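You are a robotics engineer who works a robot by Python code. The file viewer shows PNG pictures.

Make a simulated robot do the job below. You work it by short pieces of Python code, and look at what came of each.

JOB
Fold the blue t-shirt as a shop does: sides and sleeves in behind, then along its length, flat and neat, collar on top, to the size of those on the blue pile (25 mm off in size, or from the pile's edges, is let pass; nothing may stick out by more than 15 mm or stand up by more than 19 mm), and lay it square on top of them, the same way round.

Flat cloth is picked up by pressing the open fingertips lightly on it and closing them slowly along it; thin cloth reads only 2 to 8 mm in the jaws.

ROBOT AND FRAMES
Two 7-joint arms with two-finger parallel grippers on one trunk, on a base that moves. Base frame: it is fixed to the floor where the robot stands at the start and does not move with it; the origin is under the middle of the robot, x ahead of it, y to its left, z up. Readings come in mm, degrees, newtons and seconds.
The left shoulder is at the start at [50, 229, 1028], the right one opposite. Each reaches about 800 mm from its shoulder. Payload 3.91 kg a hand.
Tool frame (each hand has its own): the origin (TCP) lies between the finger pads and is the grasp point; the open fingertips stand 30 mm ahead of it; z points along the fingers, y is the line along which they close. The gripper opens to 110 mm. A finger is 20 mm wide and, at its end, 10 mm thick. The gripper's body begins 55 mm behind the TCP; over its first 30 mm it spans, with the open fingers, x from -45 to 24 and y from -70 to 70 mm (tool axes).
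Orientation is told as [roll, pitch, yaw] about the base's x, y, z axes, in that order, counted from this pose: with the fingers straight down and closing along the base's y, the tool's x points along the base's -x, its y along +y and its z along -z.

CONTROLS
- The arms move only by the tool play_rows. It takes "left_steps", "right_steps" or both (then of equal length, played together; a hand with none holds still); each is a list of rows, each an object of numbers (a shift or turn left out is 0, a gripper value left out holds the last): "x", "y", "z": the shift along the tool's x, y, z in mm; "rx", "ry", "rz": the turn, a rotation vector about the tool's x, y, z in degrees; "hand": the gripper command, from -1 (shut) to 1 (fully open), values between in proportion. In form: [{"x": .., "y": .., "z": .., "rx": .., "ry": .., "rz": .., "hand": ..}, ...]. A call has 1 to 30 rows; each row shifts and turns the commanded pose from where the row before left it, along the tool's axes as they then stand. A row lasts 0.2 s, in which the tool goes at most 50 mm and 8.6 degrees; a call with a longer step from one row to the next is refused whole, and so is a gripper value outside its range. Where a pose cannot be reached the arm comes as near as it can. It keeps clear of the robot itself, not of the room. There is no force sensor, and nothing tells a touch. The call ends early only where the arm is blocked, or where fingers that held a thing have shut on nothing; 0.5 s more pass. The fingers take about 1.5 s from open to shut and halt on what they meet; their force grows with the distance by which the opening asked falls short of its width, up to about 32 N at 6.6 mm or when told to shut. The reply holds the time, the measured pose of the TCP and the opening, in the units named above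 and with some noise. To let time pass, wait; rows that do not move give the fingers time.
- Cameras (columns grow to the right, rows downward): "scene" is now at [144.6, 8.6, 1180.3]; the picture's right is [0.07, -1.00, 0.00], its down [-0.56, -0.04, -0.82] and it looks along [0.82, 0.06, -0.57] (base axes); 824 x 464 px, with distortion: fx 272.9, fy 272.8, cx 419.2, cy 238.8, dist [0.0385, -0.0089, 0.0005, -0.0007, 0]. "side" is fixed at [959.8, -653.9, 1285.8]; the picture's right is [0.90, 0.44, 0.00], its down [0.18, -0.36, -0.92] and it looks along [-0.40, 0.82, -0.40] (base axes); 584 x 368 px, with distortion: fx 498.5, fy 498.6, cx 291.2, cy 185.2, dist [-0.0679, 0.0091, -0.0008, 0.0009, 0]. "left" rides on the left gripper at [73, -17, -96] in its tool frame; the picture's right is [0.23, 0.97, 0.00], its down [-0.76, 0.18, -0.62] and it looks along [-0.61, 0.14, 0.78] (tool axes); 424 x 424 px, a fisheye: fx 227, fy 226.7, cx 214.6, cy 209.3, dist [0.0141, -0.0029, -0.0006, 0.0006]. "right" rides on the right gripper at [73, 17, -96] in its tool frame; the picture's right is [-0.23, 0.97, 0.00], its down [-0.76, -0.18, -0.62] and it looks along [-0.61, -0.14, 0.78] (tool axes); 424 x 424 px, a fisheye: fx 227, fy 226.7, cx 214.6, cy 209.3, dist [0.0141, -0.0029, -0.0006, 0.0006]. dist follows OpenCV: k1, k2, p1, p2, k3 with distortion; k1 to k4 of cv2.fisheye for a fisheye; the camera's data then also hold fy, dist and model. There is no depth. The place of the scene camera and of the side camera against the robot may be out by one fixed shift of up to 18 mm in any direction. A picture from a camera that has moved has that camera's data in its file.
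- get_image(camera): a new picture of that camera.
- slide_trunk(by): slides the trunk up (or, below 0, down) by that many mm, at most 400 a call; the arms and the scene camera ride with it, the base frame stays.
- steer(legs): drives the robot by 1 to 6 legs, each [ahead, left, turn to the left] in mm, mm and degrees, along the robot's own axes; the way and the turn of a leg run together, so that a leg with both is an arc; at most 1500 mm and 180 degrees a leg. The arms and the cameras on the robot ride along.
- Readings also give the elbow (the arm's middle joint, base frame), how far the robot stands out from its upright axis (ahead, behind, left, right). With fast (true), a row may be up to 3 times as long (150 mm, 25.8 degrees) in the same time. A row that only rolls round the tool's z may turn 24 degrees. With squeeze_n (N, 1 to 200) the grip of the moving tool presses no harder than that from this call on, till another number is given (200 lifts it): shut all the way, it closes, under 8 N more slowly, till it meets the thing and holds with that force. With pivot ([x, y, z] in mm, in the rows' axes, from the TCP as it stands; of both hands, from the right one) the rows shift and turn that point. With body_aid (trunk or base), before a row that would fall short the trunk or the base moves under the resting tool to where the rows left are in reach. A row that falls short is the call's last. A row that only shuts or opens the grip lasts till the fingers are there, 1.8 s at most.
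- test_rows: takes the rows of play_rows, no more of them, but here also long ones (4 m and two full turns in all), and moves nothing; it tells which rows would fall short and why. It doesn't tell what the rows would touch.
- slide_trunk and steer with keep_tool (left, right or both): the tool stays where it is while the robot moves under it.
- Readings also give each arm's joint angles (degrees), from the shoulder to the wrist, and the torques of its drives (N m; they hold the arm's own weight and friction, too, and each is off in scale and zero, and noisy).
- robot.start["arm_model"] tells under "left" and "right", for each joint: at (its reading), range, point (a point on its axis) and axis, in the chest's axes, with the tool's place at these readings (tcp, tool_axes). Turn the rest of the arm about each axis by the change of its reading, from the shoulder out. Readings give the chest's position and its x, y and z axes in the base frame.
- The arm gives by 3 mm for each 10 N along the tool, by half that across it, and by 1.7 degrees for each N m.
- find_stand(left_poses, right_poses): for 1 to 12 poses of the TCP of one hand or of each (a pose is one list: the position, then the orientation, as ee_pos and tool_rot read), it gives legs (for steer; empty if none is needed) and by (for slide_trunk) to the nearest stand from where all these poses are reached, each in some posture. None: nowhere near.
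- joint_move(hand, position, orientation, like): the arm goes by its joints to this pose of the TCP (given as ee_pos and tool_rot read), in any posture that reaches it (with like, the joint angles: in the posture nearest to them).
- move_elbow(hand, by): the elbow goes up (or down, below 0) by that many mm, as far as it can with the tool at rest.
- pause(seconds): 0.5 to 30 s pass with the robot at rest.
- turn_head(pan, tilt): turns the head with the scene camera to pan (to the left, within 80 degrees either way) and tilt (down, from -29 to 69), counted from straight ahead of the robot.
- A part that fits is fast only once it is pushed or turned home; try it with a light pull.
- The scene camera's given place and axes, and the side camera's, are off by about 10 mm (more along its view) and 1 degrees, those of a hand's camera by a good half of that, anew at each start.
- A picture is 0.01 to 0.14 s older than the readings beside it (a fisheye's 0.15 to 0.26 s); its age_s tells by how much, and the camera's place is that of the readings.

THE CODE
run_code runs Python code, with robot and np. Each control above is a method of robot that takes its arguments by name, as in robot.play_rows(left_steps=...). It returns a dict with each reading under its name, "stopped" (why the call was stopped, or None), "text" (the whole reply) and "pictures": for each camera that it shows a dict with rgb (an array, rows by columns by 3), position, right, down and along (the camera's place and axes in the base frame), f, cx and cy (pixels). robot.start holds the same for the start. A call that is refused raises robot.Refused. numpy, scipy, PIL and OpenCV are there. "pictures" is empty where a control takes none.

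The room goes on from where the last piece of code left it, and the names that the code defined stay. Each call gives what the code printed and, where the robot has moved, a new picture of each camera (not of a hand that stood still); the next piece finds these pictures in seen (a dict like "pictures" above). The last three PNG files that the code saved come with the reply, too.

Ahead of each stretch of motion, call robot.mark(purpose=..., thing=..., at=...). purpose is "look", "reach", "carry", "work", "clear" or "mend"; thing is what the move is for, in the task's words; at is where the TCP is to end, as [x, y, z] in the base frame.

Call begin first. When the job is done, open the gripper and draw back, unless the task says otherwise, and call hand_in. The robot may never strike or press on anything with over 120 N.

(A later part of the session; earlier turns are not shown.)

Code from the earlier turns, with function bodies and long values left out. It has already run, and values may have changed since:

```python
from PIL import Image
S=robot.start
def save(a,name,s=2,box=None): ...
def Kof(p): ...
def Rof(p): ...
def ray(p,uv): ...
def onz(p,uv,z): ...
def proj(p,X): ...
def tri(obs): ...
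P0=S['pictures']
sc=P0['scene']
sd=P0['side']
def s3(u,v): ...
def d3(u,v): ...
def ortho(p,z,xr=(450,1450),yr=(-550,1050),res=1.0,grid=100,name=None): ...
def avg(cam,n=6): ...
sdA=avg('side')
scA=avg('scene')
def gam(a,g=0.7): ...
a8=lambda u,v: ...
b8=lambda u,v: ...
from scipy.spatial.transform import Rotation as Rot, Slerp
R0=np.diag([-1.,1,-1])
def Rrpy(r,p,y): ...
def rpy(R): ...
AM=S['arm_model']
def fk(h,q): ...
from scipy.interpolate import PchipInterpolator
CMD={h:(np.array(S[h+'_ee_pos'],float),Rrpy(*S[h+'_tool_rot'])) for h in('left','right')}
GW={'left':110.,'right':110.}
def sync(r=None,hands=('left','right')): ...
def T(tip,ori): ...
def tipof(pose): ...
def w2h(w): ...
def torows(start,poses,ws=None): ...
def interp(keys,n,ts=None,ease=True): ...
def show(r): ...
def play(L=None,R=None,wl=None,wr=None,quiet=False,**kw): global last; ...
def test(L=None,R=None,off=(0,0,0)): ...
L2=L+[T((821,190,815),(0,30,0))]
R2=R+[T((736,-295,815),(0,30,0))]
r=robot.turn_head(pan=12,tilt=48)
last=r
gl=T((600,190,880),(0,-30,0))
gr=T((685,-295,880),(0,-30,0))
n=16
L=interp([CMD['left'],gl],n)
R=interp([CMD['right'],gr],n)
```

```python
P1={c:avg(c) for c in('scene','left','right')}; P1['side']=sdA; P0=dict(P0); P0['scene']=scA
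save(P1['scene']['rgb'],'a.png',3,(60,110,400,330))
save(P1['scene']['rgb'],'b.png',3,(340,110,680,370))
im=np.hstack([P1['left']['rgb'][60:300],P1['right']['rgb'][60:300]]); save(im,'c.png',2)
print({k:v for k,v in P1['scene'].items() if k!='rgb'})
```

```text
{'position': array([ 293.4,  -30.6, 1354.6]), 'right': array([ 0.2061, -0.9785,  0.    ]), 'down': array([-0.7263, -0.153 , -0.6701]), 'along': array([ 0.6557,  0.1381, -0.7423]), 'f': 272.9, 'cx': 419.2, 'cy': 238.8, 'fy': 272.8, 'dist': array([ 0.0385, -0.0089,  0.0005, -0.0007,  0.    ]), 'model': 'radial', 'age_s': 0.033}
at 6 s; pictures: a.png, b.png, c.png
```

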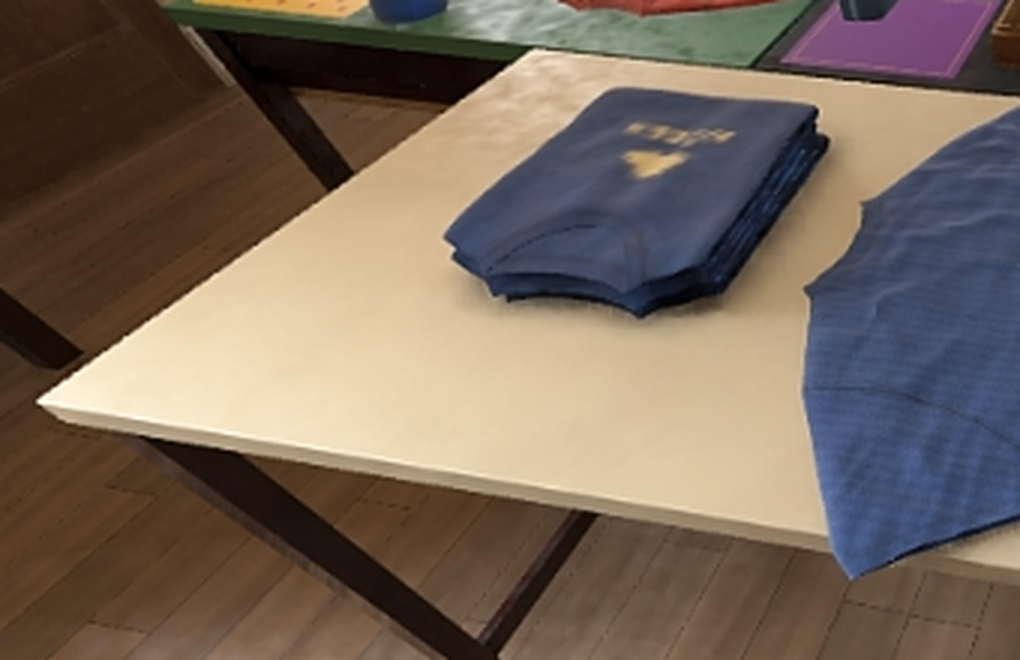

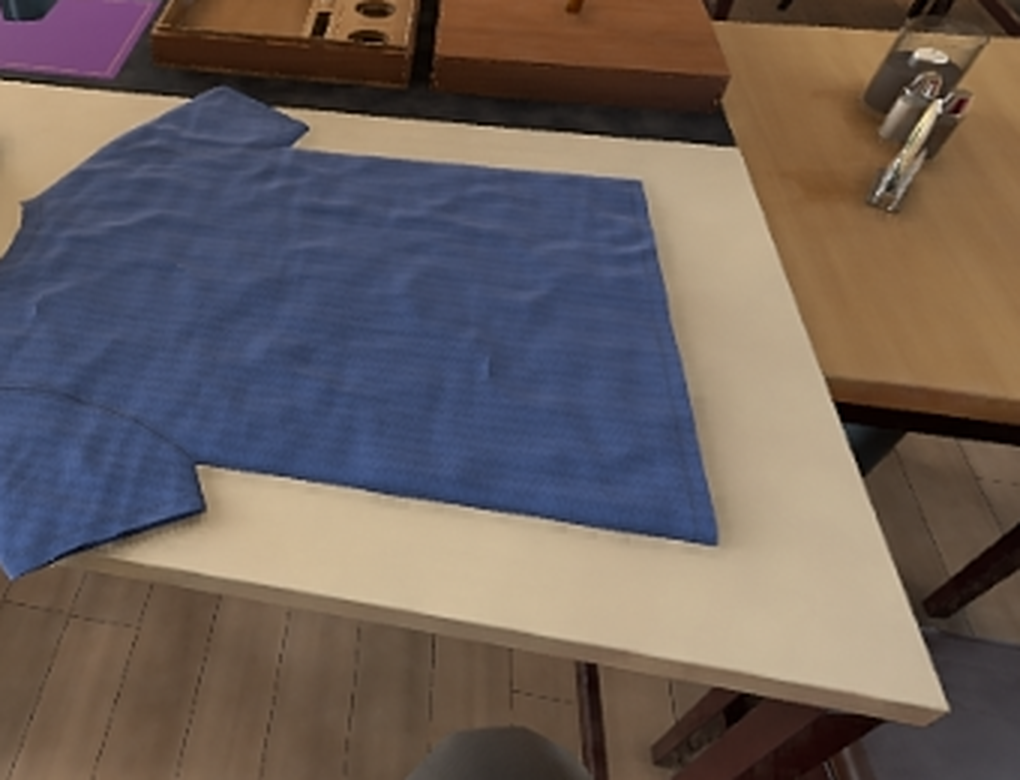

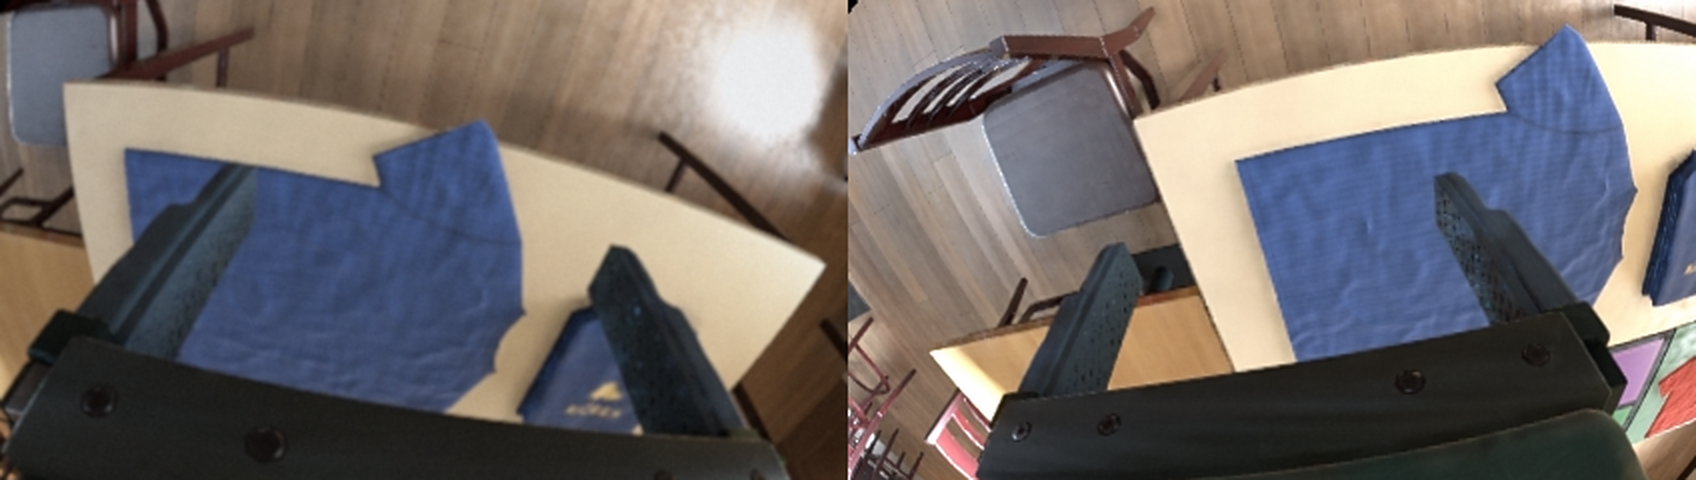

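```python
ws=list(np.linspace(110,70,9)[1:])+[70]*(n-8)
r=play(L,R,ws,ws)
P2={c:avg(c) for c in('scene','left','right','side')}
save(P2['left']['rgb'],'a.png',2.5); save(P2['right']['rgb'],'b.png',2.5)
```

```text
t=9.8 stop=None base=[167.7, -52.2, -0.1] chest z=1227.3
 left: tip=[599.8 190.1 879.5] err=[-0.1  0.1 -0.5] rot=[0.0, -29.8, 0.0] w=70.1 q=[88.3, 59.3, -122.5, 125.2, -145.6, 58.0, -91.6] tq=[10.33, 0.91, 3.78, 2.51, -0.54, 0.01, 0.09] elb=[389.1, 435.1, 1211.9]
 right: tip=[ 685.1 -294.7  880. ] err=[0.1 0.4 0. ] rot=[-0.2, -29.9, 0.0] w=70.1 q=[93.0, 49.3, -124.1, 107.4, -133.4, 48.9, -99.1] tq=[12.25, -0.15, 5.03, 1.09, -0.32, 0.02, -0.07] elb=[429.3, -505.0, 1227.1]
at 10 s; pictures: scene, right, left, side, a.png, b.png
```

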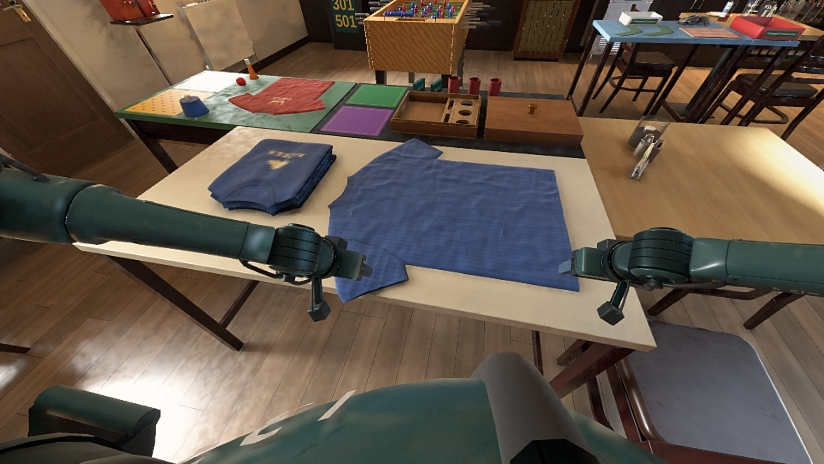

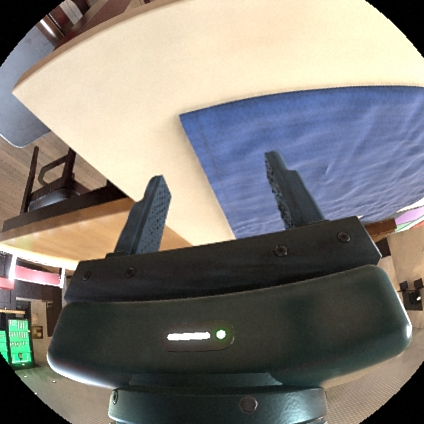

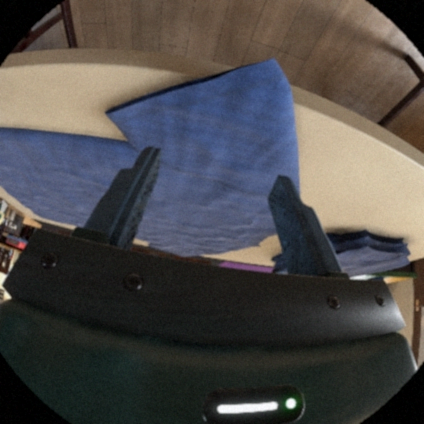

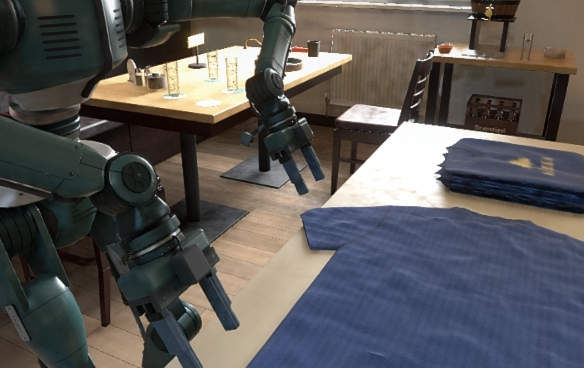

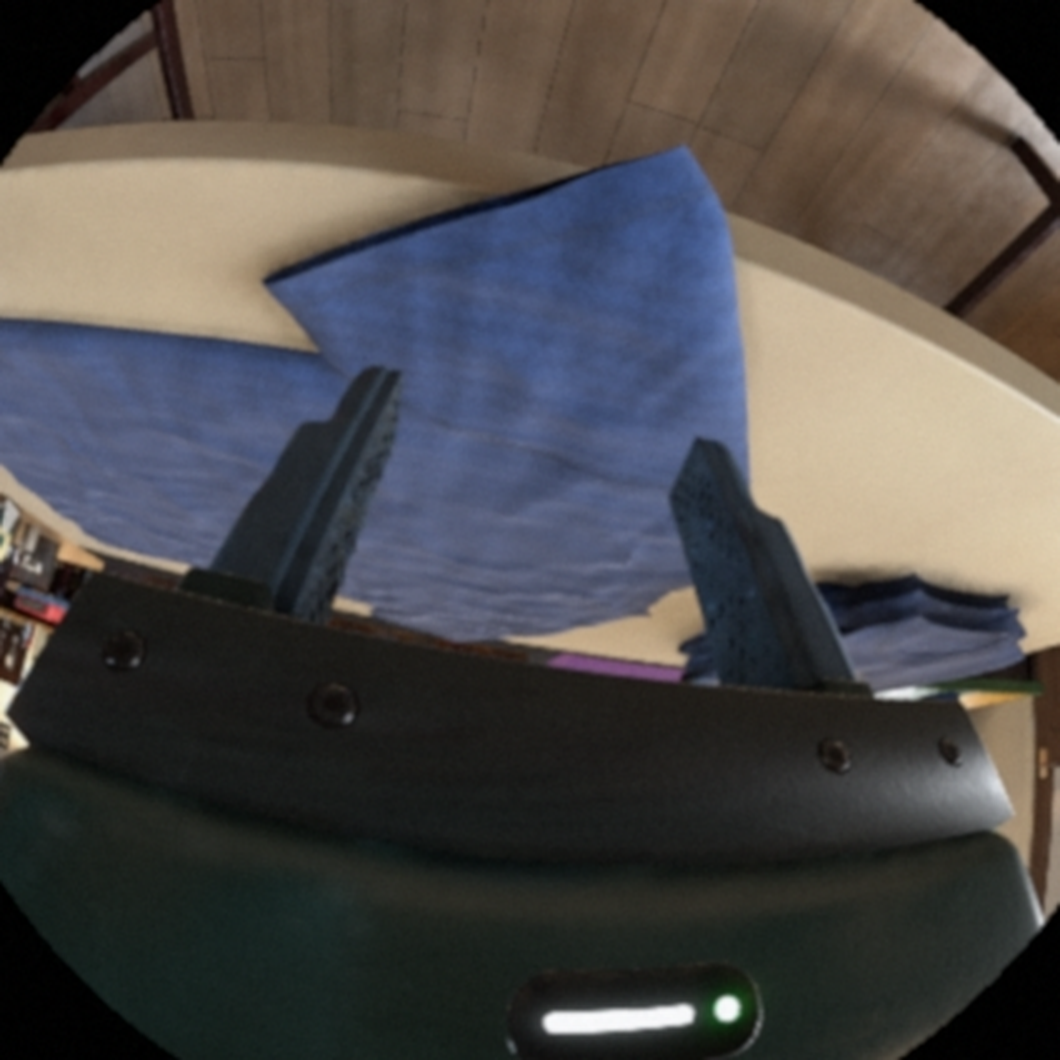

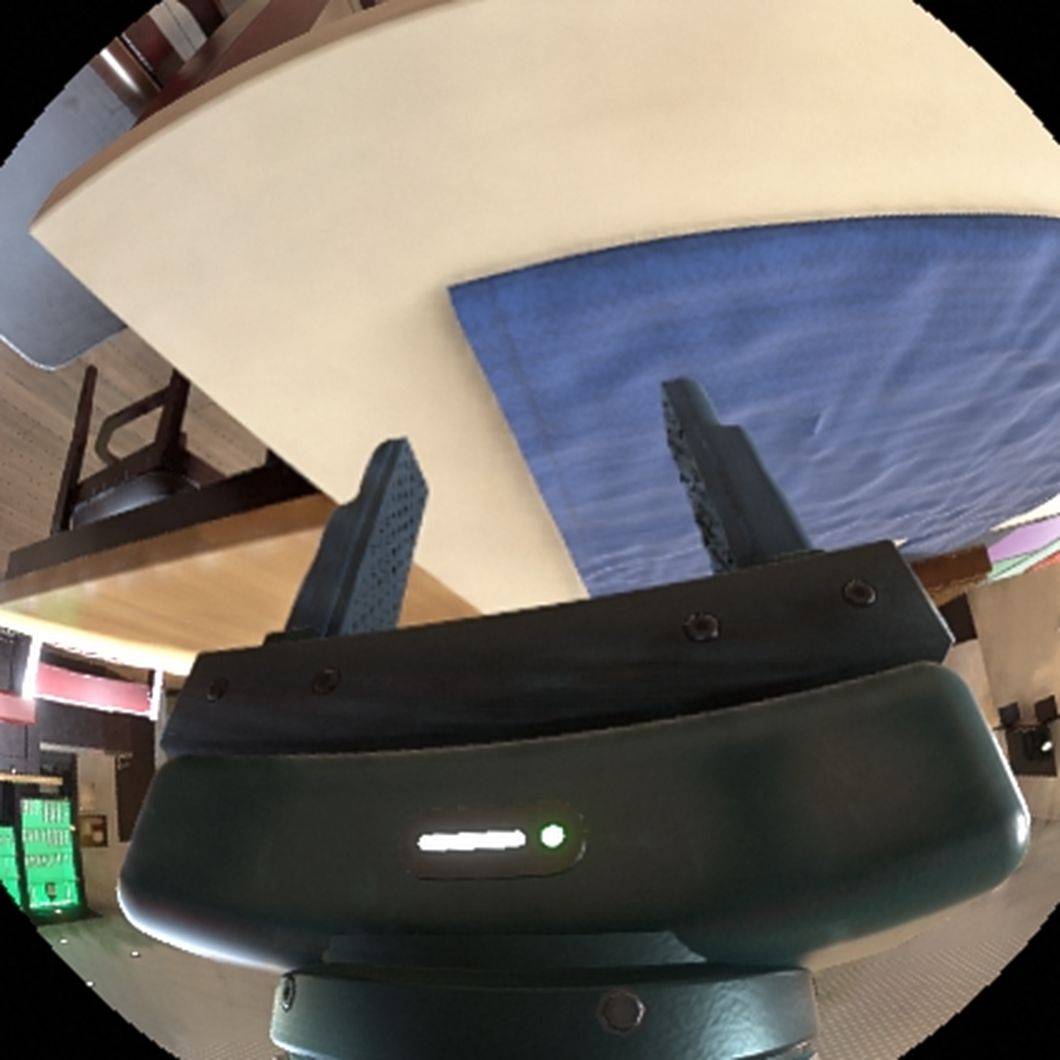

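```python
from scipy.optimize import least_squares
def crop(x0,y0,s): return lambda u,v:(x0+(u+.5)/s-.5,y0+(v+.5)/s-.5)
a3=crop(60,110,3); b3=crop(340,110,3); cl=crop(0,60,2); cr=lambda u,v:crop(0,60,2)(u-848,v); h25=crop(0,0,2.5)
OBS=[]
def add(cam,p,f,d):
    for k,uv in d.items(): OBS.append((cam,p,k,np.array(f(*uv))))
add('scene',P0['scene'],s3,dict(TNR=(1540,468),TFR=(1195,125),hemN=(1283,374),hemF=(1129,148),pitN=(757,358),cuffN=(777,393),tipN=(578,470),neckN=(499,256),neckF=(552,192),cuffF=(820,131)))
add('scene',P0['scene'],b8,dict(TFL=(333,98),pNL=(200,478),pNR=(620,478),pCL=(80,392),logo=(650,262),pFR=(1132,126)))
add('scene',P1['scene'],a3,dict(TNL=(37,402),TFL=(533,49),neckN=(804,289),neckF=(861,203),tipN=(852,580),pCL=(443,237),pNL=(484,278),pNR=(626,292),logo=(642,179),pFR=(817,106)))
add('scene',P1['scene'],b3,dict(TNR=(949,710),TFR=(738,148),hemN=(717,544),hemF=(642,181),pitN=(195,464),cuffN=(206,510),cuffF=(310,127)))
add('left',P1['left'],cl,dict(TNR=(64,83),hemN=(124,149),pitN=(380,187),cuffN=(373,156),tipN=(483,120),neckN=(526,313),neckF=(496,371),TNL=(826,265),logo=(612,381)))
add('right',P1['right'],cr,dict(TNR=(1134,119),hemN=(1235,161),pitN=(1506,112),cuffN=(1496,83),tipN=(1568,25),neckN=(1638,190),neckF=(1623,259)))
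add('left',P2['left'],h25,dict(cuffN=(263,281),pitN=(320,352),tipN=(685,147)))
add('right',P2['right'],h25,dict(hemN=(448,287),TNR=(29,232)))
add('side',sdA,d3,dict(TNL=(614,65),pitN=(410,452),cuffN=(331,446),tipN=(302,346),neckN=(768,321),neckF=(990,362)))
add('side',sdA,a8,dict(pNL=(178,183),pNR=(105,325),pCL=(315,105),logo=(680,293)))
FING=[]
def addf(cam,p,f,w,uvs,pose):
    for (x,y),uv in zip([(10,-w/2),(-10,-w/2),(10,w/2),(-10,w/2)],uvs):
        FING.append((cam,p,pose[0]+pose[1]@np.array([x,y,30]),np.array(f(*uv))))
meas=lambda r,h:(np.array(r[h+'_ee_pos']),Rrpy(*r[h+'_tool_rot']))
addf('right',P2['right'],h25,70,[(405,437),(428,487),(662,382),(668,432)],meas(last,'right'))
addf('left',P2['left'],h25,70,[(399,370),(393,420),(697,438),(670,493)],meas(last,'left'))
cams=['scene','side','left','right']
def corr(p,c):
    R=Rof(p); q=dict(p); q['position']=np.array(p['position'])+R.T@c[:3]
    Rn=Rot.from_rotvec(c[3:],degrees=True).as_matrix()@R
    q['right'],q['down'],q['along']=Rn; return q
def runBA(extra=None):
    global names,CAL,LM
    names=sorted({o[2] for o in OBS}); X0=[]
    for nme in names:
        o=[x for x in OBS if x[2]==nme][0]; X0.append(onz(o[1],o[3],850 if nme[0]=='p' and nme!='pitN' or nme=='logo' else 800))
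    def res(v):
        C={c:v[6*i:6*i+6] for i,c in enumerate(cams)}; X=dict(zip(names,v[24:].reshape(-1,3))); e=[]
        for cam,p,k,uv in OBS: e+=list((proj(corr(p,C[cam]),X[k])[0]-uv)/0.8)
        for cam,p,Xf,uv in FING: e+=list((proj(corr(p,C[cam]),Xf)[0]-uv)/2)
        for c in cams: e+=list(C[c]/(np.array([10,10,14,1,1,1]) if c in('scene','side') else np.array([5,5,7,.6,.6,.6])))
        zt=X['TNR'][2]
        e+=[(X[k][2]-zt)/.5 for k in('TNL','TFL','TFR')]+[(X[k][2]-zt-3)/2 for k in('hemN','hemF','pitN','cuffN','neckN','neckF','cuffF')]
        e+=list((X['TNL']+X['TFR']-X['TNR']-X['TFL'])[:2]/1.)+[(X['TNL']-X['TNR'])@(X['TFR']-X['TNR'])/1400/1.]
        if extra: e+=extra(X)
        return np.array(e)
    s=least_squares(res,np.r_[np.zeros(24),np.ravel(X0)],loss='soft_l1',x_scale='jac')
    CAL={c:s.x[6*i:6*i+6] for i,c in enumerate(cams)}; LM=dict(zip(names,s.x[24:].reshape(-1,3)))
    for c in cams: print(c,CAL[c].round(2))
    for k in names: print(k,LM[k].round(1))
    f=s.fun[:2*len(OBS)].reshape(-1,2)*.8; print('rms',np.sqrt((f**2).mean()),[(o[0],o[2],e.round(1)) for o,e in zip(OBS,f) if np.abs(e).max()>1.3])
    print('fing',(s.fun[2*len(OBS):2*len(OBS)+2*len(FING)]*2).round(1))
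runBA()
C=lambda P,c:corr(P[c],CAL[c])
```

```text
scene [ -3.38  -4.06 -13.37   0.05   0.2   -0.69]
side [  5.64   0.03 -12.48   0.14   0.1    0.25]
left [-4.23  1.16  7.58  0.19 -0.77  0.25]
right [  0.96   2.45 -11.59   0.18  -0.07  -0.07]
TFL [1289.3  996.2  800.9]
TFR [1292.9 -444.5  800.9]
TNL [590.5 994.1 800.9]
TNR [ 594.1 -446.6  800.9]
cuffF [1245.    78.6  804.2]
cuffN [647.   78.4 803.7]
hemF [1193.  -322.6  804.2]
hemN [ 693.6 -320.9  803.4]
logo [951.1 601.2 851.8]
neckF [1018.   382.5  805.2]
neckN [863.9 385.1 803.5]
pCL [819.4 737.  852.1]
pFR [1143.9  482.2  845.8]
pNL [785.  674.6 837.4]
pNR [789.7 526.7 839.1]
pitN [692.5  97.6 802.1]
tipN [562.6 213.7 791.8]
rms 0.4519552202699702 [('scene', 'TFR', array([1.7, 0.3])), ('scene', 'logo', array([1.4, 0. ]))]
fing [ 0.4 -1.4  0.5  1.2 -2.  -0.4 -1.2  4.9  4.3 -0.4  2.8  8.7 -1.  -2.4
 -1.6  1. ]
at 10 s; pictures: none, as the robot has not moved
```

```python
A=ortho(C(P1,'scene'),848,xr=(720,1220),yr=(400,800),res=.7,grid=50);B=ortho(C(P1,'side'),848,xr=(720,1220),yr=(400,800),res=.7,grid=50)
Image.fromarray(gam(np.hstack([A,B]))).save('a.png')
A=ortho(C(P2,'left'),804,xr=(540,800),yr=(40,360),res=.5,grid=20);B=ortho(C(P2,'right'),804,xr=(620,880),yr=(-400,-80),res=.5,grid=20)
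Image.fromarray(gam(np.hstack([A,B]))).save('b.png')
ortho(C(P1,'scene'),804,xr=(520,1350),yr=(-480,500),res=1,grid=50,name='c.png');
```

```text
at 10 s; pictures: a.png, b.png, c.png
```

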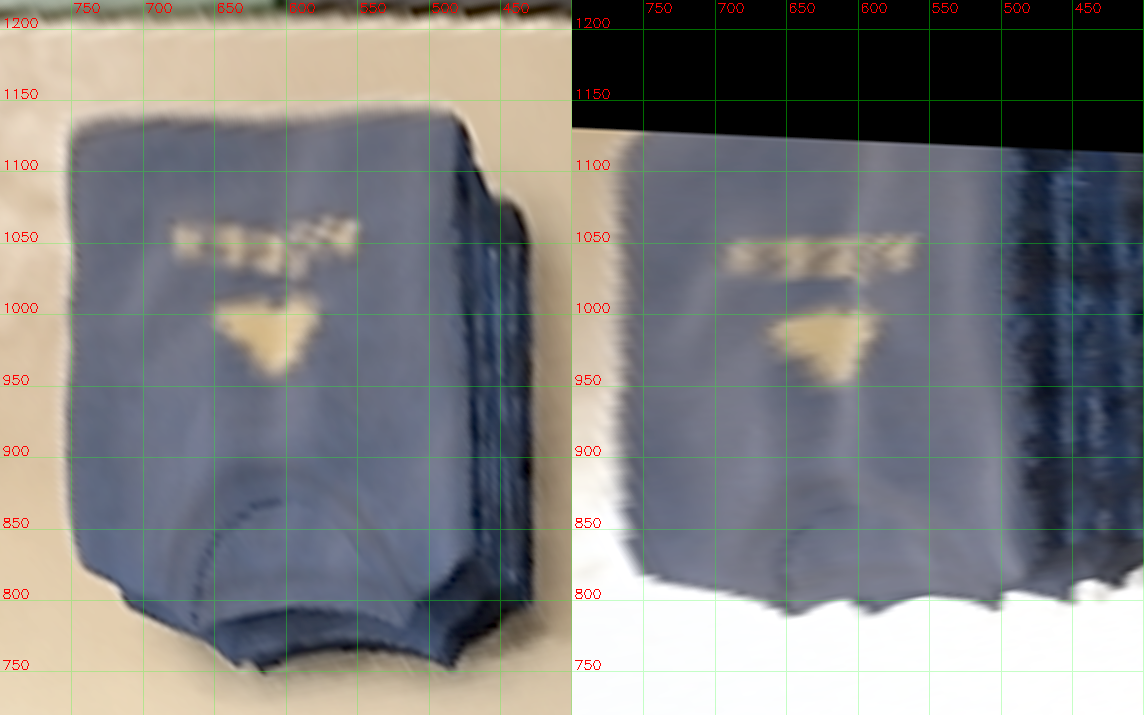

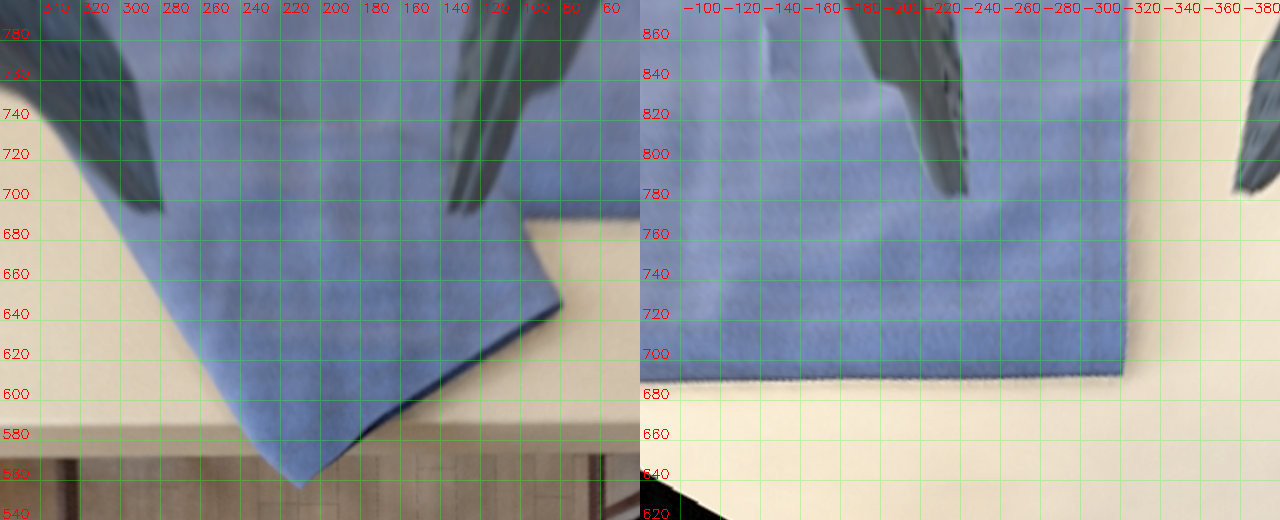

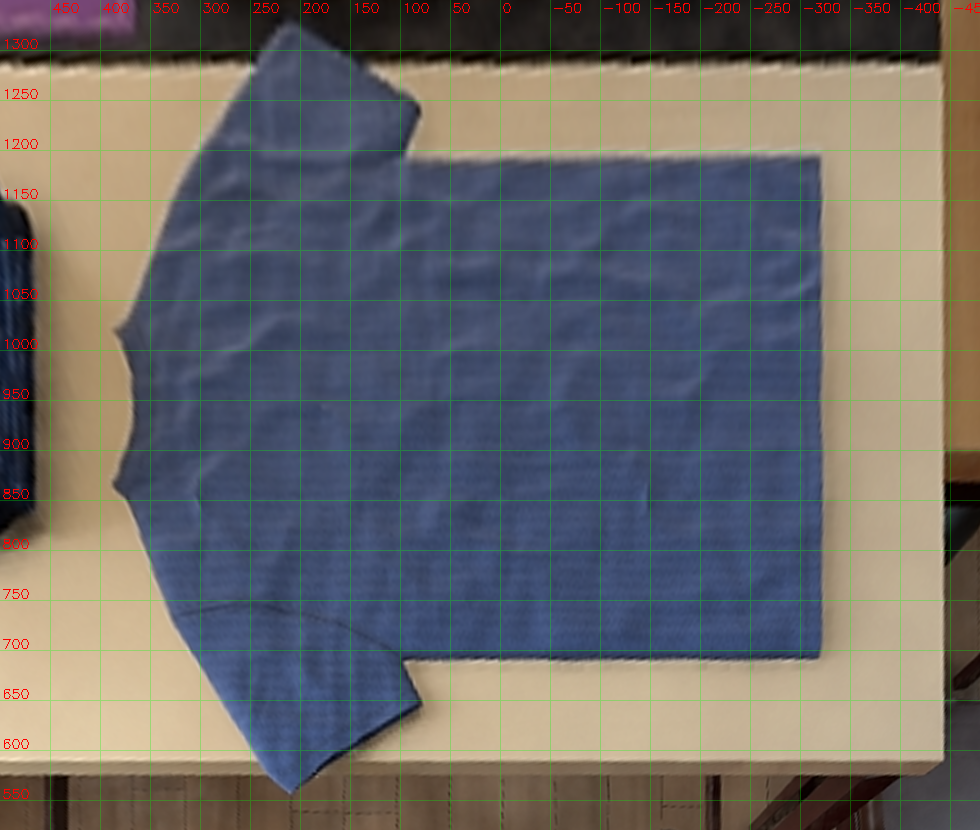

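```python
robot.mark(purpose='reach',thing='blue t-shirt, near sleeve and hem corner',at=[607,196,834])
oL=oR=(0,-30,0)
pl=np.array([622,196,814.]); pr=np.array([715,-275,814.])
r=play(interp([CMD['left'],T(pl,oL)],6),interp([CMD['right'],T(pr,oR)],6))
def handpics(name='a.png',box=(90,90,340,260),s=3,n=3):
    global PH
    PH={c:avg(c,n) for c in('left','right')}
    x0,y0,x1,y1=box
    save(gam(np.hstack([PH[c]['rgb'][y0:y1,x0:x1] for c in('left','right')]),.8),name,s)
handpics()
```

```text
t=11.5 stop=None base=[167.6, -52.2, -0.1] chest z=1227.3
 left: tip=[621.7 195.4 813.3] err=[-0.2 -0.6 -0.7] rot=[0.0, -29.8, 0.0] w=70.1 q=[79.1, 53.6, -122.4, 112.7, -152.3, 50.7, -88.4] tq=[10.4, 1.65, 3.74, 2.06, -0.57, -0.11, 0.07] elb=[408.1, 417.3, 1179.9]
 right: tip=[ 714.9 -274.5  814.3] err=[-0.1  0.6  0.3] rot=[-0.2, -29.9, 0.0] w=70.1 q=[83.0, 39.6, -122.6, 92.9, -137.0, 43.3, -96.3] tq=[13.25, 0.69, 4.77, 1.07, -0.29, -0.02, -0.09] elb=[460.9, -465.9, 1186.1]
at 12 s; pictures: scene, right, left, side, a.png
```

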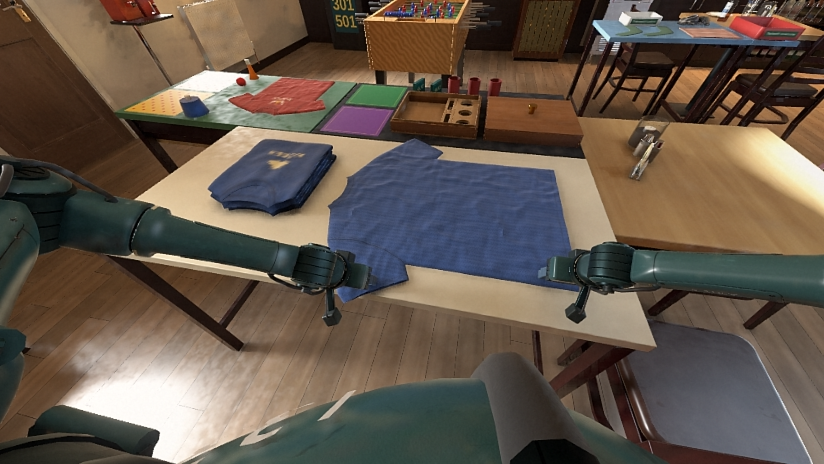

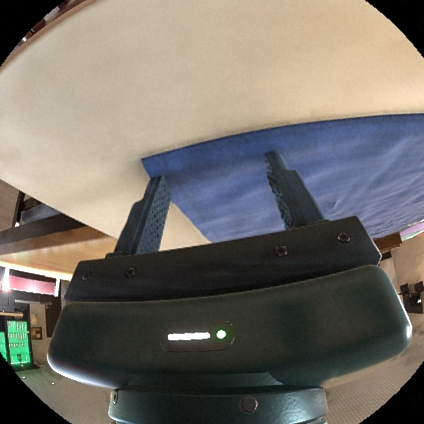

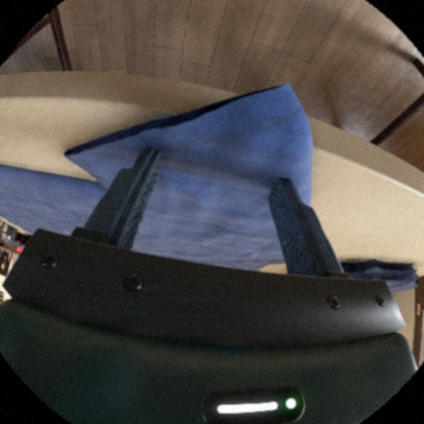

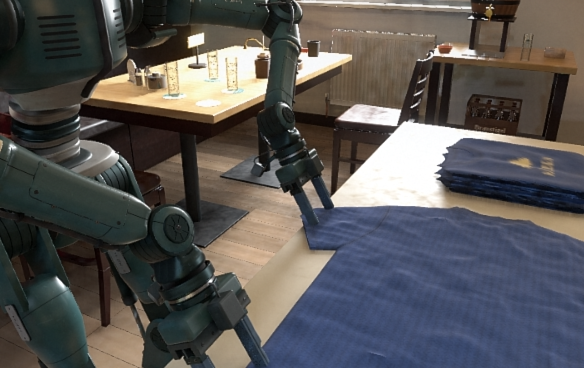

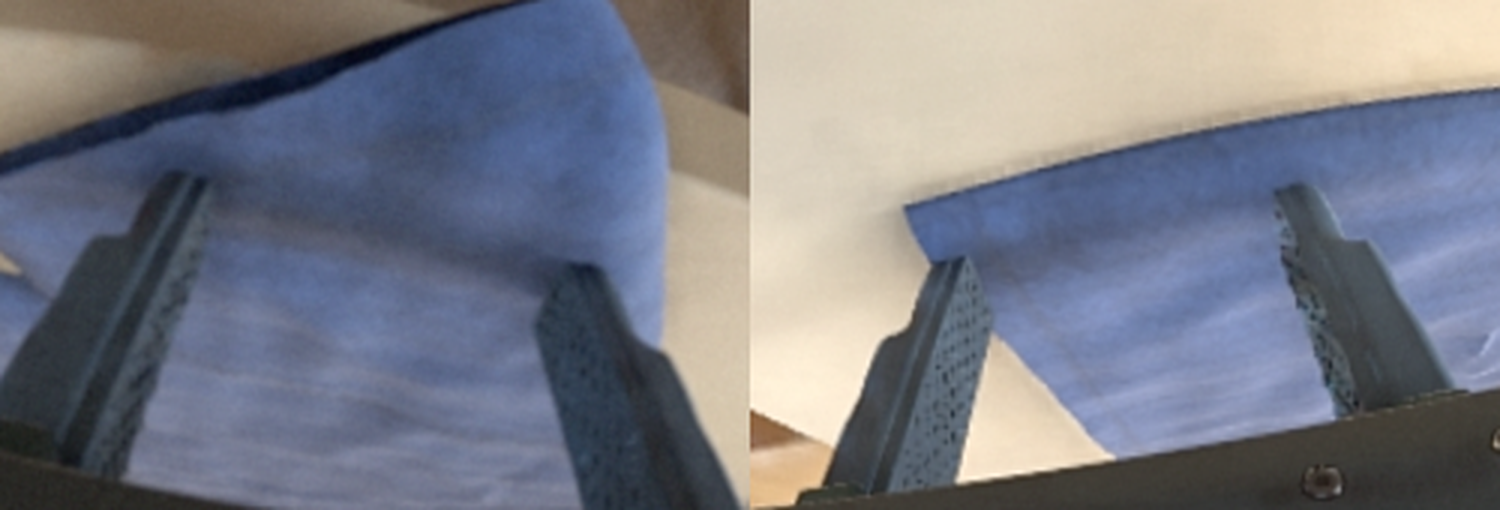

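```python
def jac(h,r):
    q=r[h+'_joint angles']; p,R,pts=fk(h,q); tip=p+30*R[:,2]; J=[]
    for i in range(7):
        q2=np.array(q,float); q2[i]+=.01; p2,R2,_=fk(h,q2); J.append((p2+30*R2[:,2]-tip)/np.radians(.01)/1000)
    return np.array(J)
def force(h,r,r0):
    dt=np.array(r[h+'_joint torques'])-np.array(r0[h+'_joint torques'])
    return np.linalg.lstsq(jac(h,r),-dt,rcond=None)[0]
r0=last
for k in range(2):
    pl[2]-=3; pr[2]-=3
    r=play([T(pl,oL)],[T(pr,oR)],quiet=True)
    for h in('left','right'): print(h,tipof(CMD[h]).round(1),(meas(r,h)[0]-CMD[h][0]).round(1),r[h+'_tool_rot'],force(h,r,r0).round(1))
    if max(force(h,r,r0)[2] for h in('left','right'))>4: break
handpics()
```

```text
left [622. 196. 811.] [-0.4 -0.4 -0.3] [0.0, -29.8, 0.0] [-1.6  1.3  1.8]
right [ 715. -275.  811.] [-0.2  0.4  0.2] [-0.2, -29.9, 0.0] [-2. -1.  2.]
left [622. 196. 808.] [-0.3 -0.4  0.4] [0.0, -29.8, 0.0] [0.6 0.2 0. ]
right [ 715. -275.  808.] [0.  0.4 1.4] [-0.2, -30.0, 0.0] [-3.7 -1.6  5.2]
at 13 s; pictures: scene, right, left, side, a.png
```

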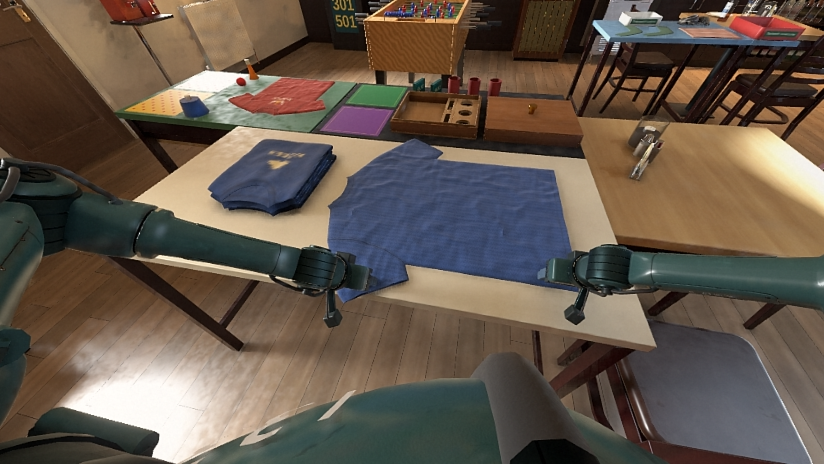

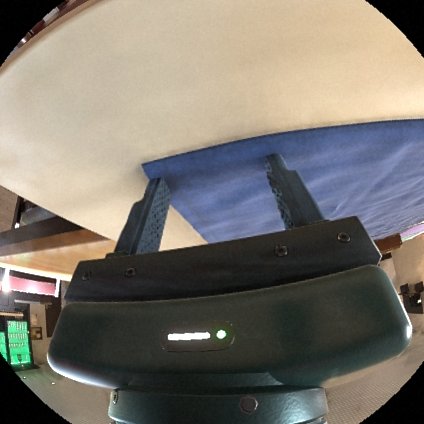

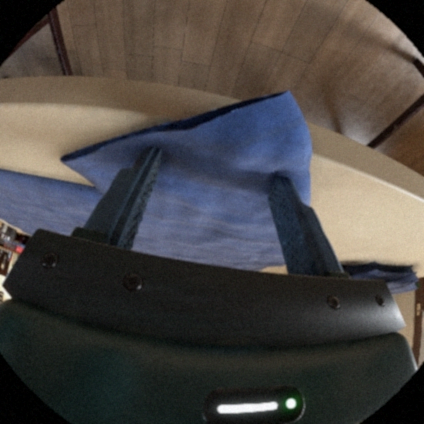

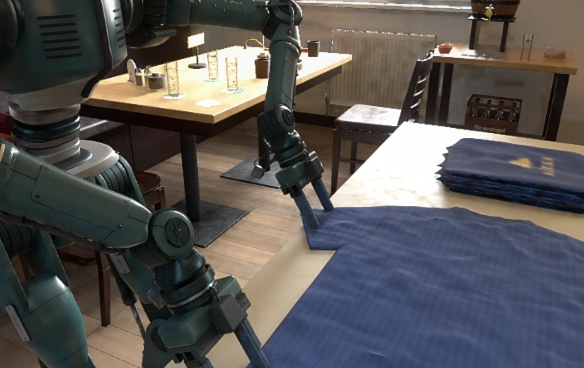

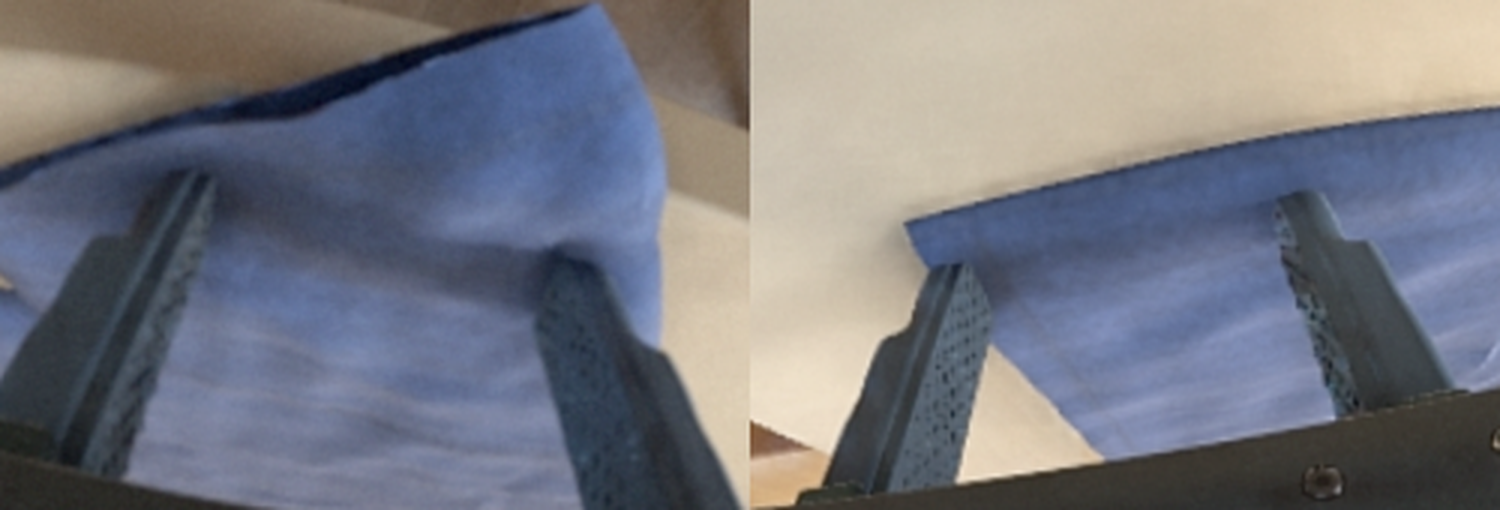

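```python
robot.mark(purpose='work',thing='blue t-shirt, pinch near sleeve and hem corner',at=[607,196,833])
ws=[62,54,46,38,30,22,14,0,0,0]
pl[2]=807
Ls=[T(pl,oL)]*len(ws)
Rs=[T(pr+[0,(70-max(w,6))/2*0.9,0],oR) for w in ws]
r=play(Ls,Rs,ws,ws); pr=tipof(CMD['right'])
handpics()
```

```text
t=15.1 stop=None base=[167.7, -52.2, -0.1] chest z=1229.1
 left: tip=[622.  195.5 808. ] err=[ 0.  -0.4  1. ] rot=[-0.2, -30.1, 0.1] w=6.2 q=[77.8, 53.2, -122.1, 111.6, -153.8, 50.0, -87.5] tq=[9.15, 1.93, 2.67, 2.07, 0.07, 0.08, 0.05] elb=[409.1, 415.0, 1176.0]
 right: tip=[ 714.9 -246.1  809.1] err=[-0.3  0.2  1. ] rot=[-0.2, -30.4, 0.1] w=4.7 q=[81.3, 35.4, -121.8, 91.7, -138.9, 45.4, -92.7] tq=[11.97, 0.34, 3.88, 1.28, -0.06, 0.05, -0.07] elb=[471.9, -447.1, 1179.0]
at 15 s; pictures: scene, right, left, side, a.png
```

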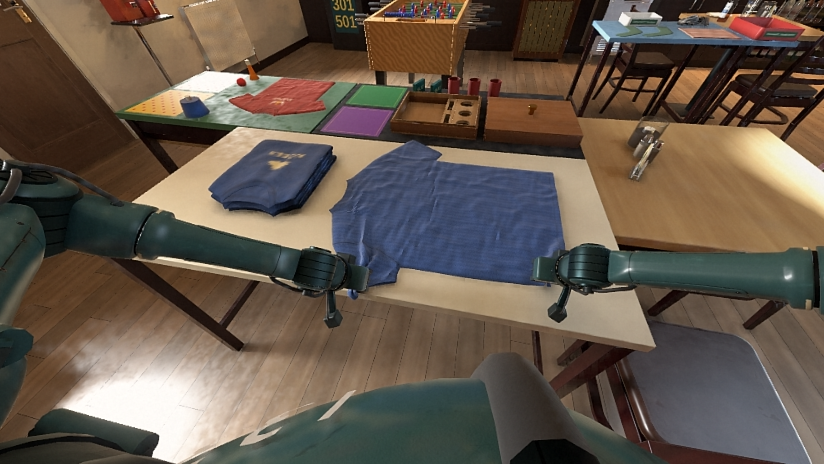

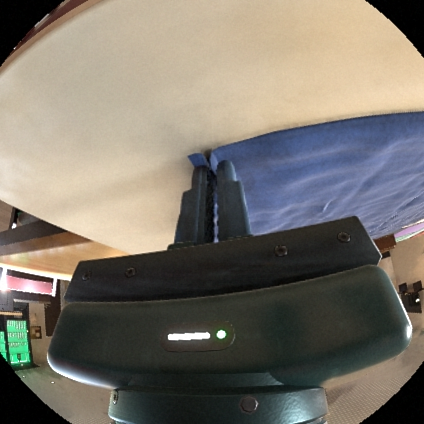

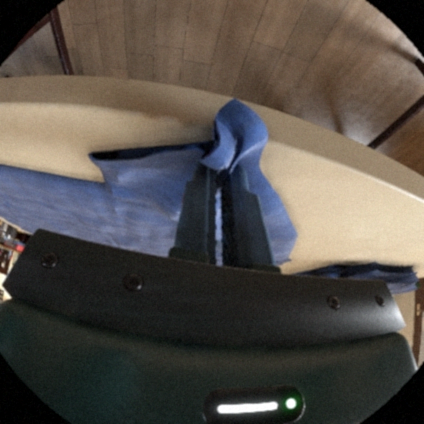

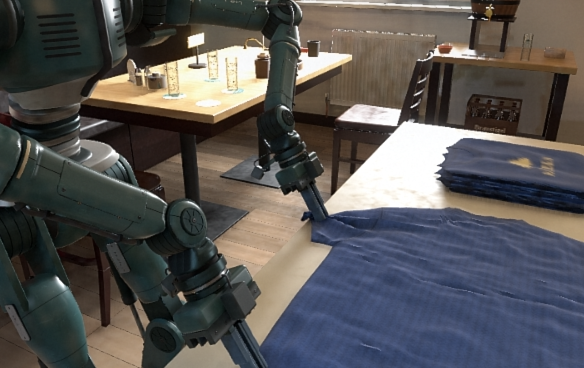

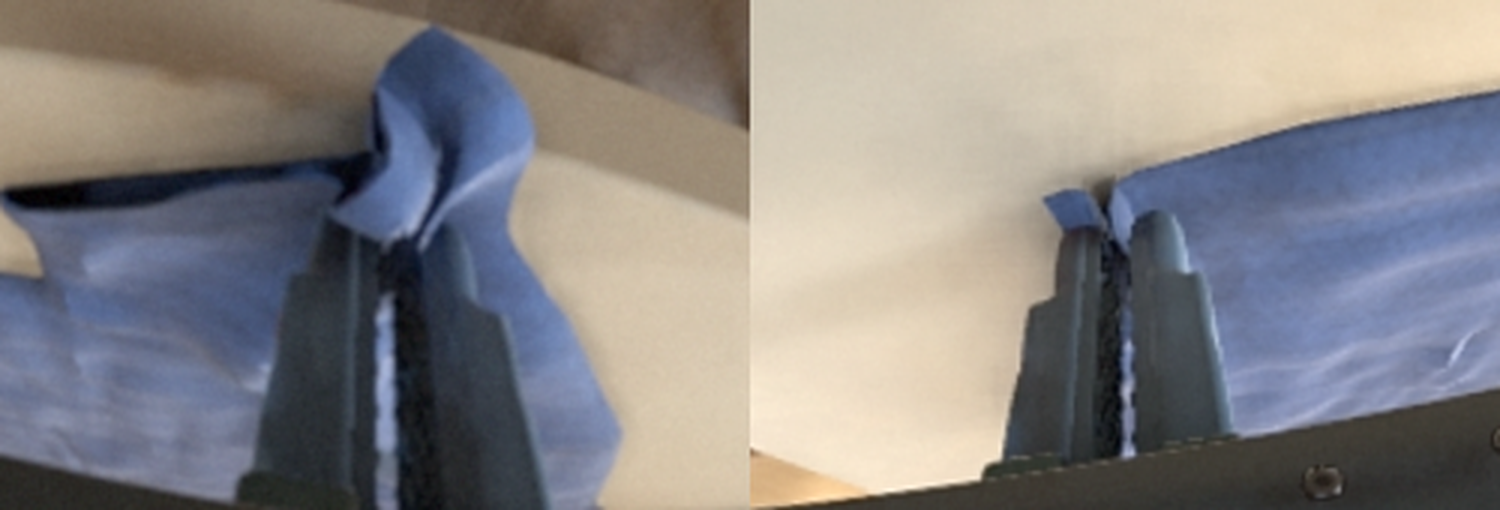

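```python
def look(z=804,xr=(400,1350),yr=(-480,500),res=1,name='a.png',cams=('scene',),grid=50,n=3):
    global PP
    PP={c:avg(c,n) for c in cams}
    ims=[gam(ortho(C(PP,c),z,xr=xr,yr=yr,res=res,grid=grid),.8) for c in cams]
    Image.fromarray(np.hstack(ims)).save(name)
look(xr=(520,1350))
p=avg('side',3); save(gam(p['rgb']),'b.png',3,(200,130,584,368))
```

```text
at 15 s; pictures: a.png, b.png
```

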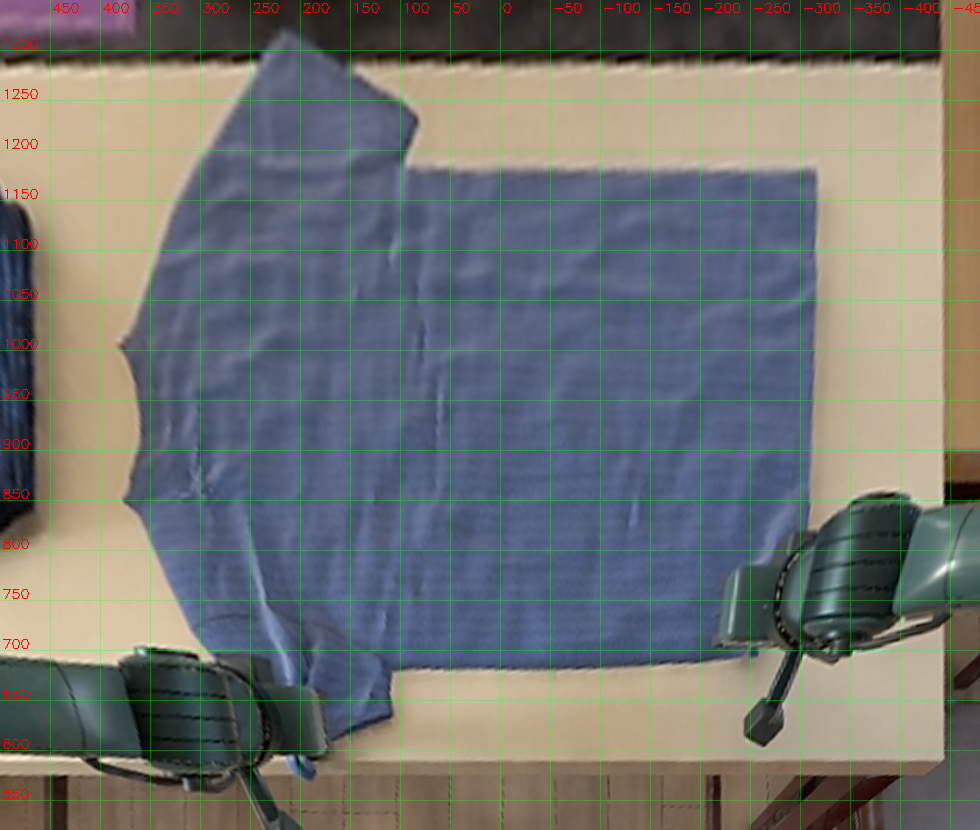

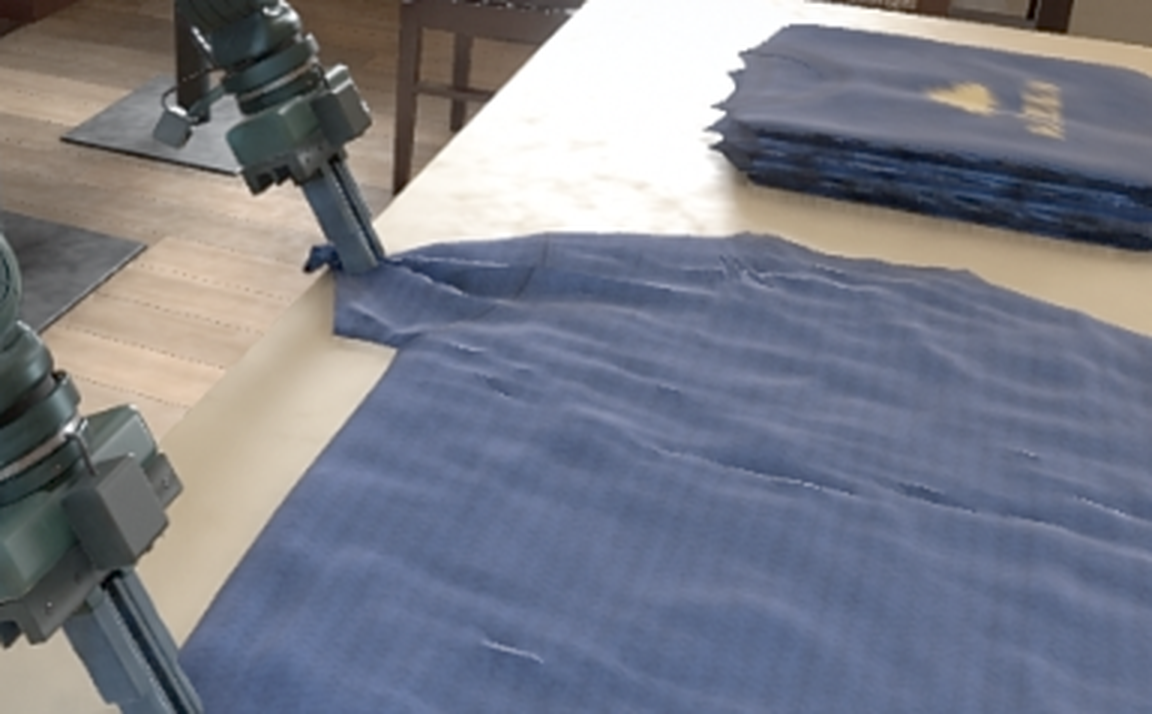

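```python
robot.mark(purpose='work',thing='blue t-shirt, draw it nearer',at=[455,196,860])
n=14
L=interp([CMD['left'],T((590,196,826),(0,-27,0)),T((462,196,834),(0,-15,0))],n,ts=[0,.25,1])
R=interp([CMD['right'],T((683,-246,824),(0,-27,0)),T((555,-246,828),(0,-15,0))],n,ts=[0,.25,1])
t=test(L,R)
if 'every row' in t['text']:
    r=play(L,R); look(xr=(400,1250))
```

```text
every row is in reach
t=18.4 stop=None base=[167.7, -52.2, -0.1] chest z=1227.6
 left: tip=[462.1 195.8 833.4] err=[ 0.2 -0.1 -0.6] rot=[-0.2, -14.9, 0.1] w=6.2 q=[77.3, 66.9, -124.2, 136.5, -146.4, 62.9, -91.8] tq=[6.84, 1.56, 2.81, 3.9, -0.25, 0.01, 0.03] elb=[348.0, 455.9, 1186.0]
 right: tip=[ 554.8 -246.   828.5] err=[-0.1  0.1  0.5] rot=[-0.2, -14.9, -0.1] w=4.7 q=[86.4, 46.0, -125.4, 119.7, -130.9, 58.3, -89.8] tq=[10.15, 0.17, 4.09, 1.66, -0.05, 0.03, -0.14] elb=[440.1, -492.2, 1202.1]
at 19 s; pictures: scene, right, left, side, a.png
```

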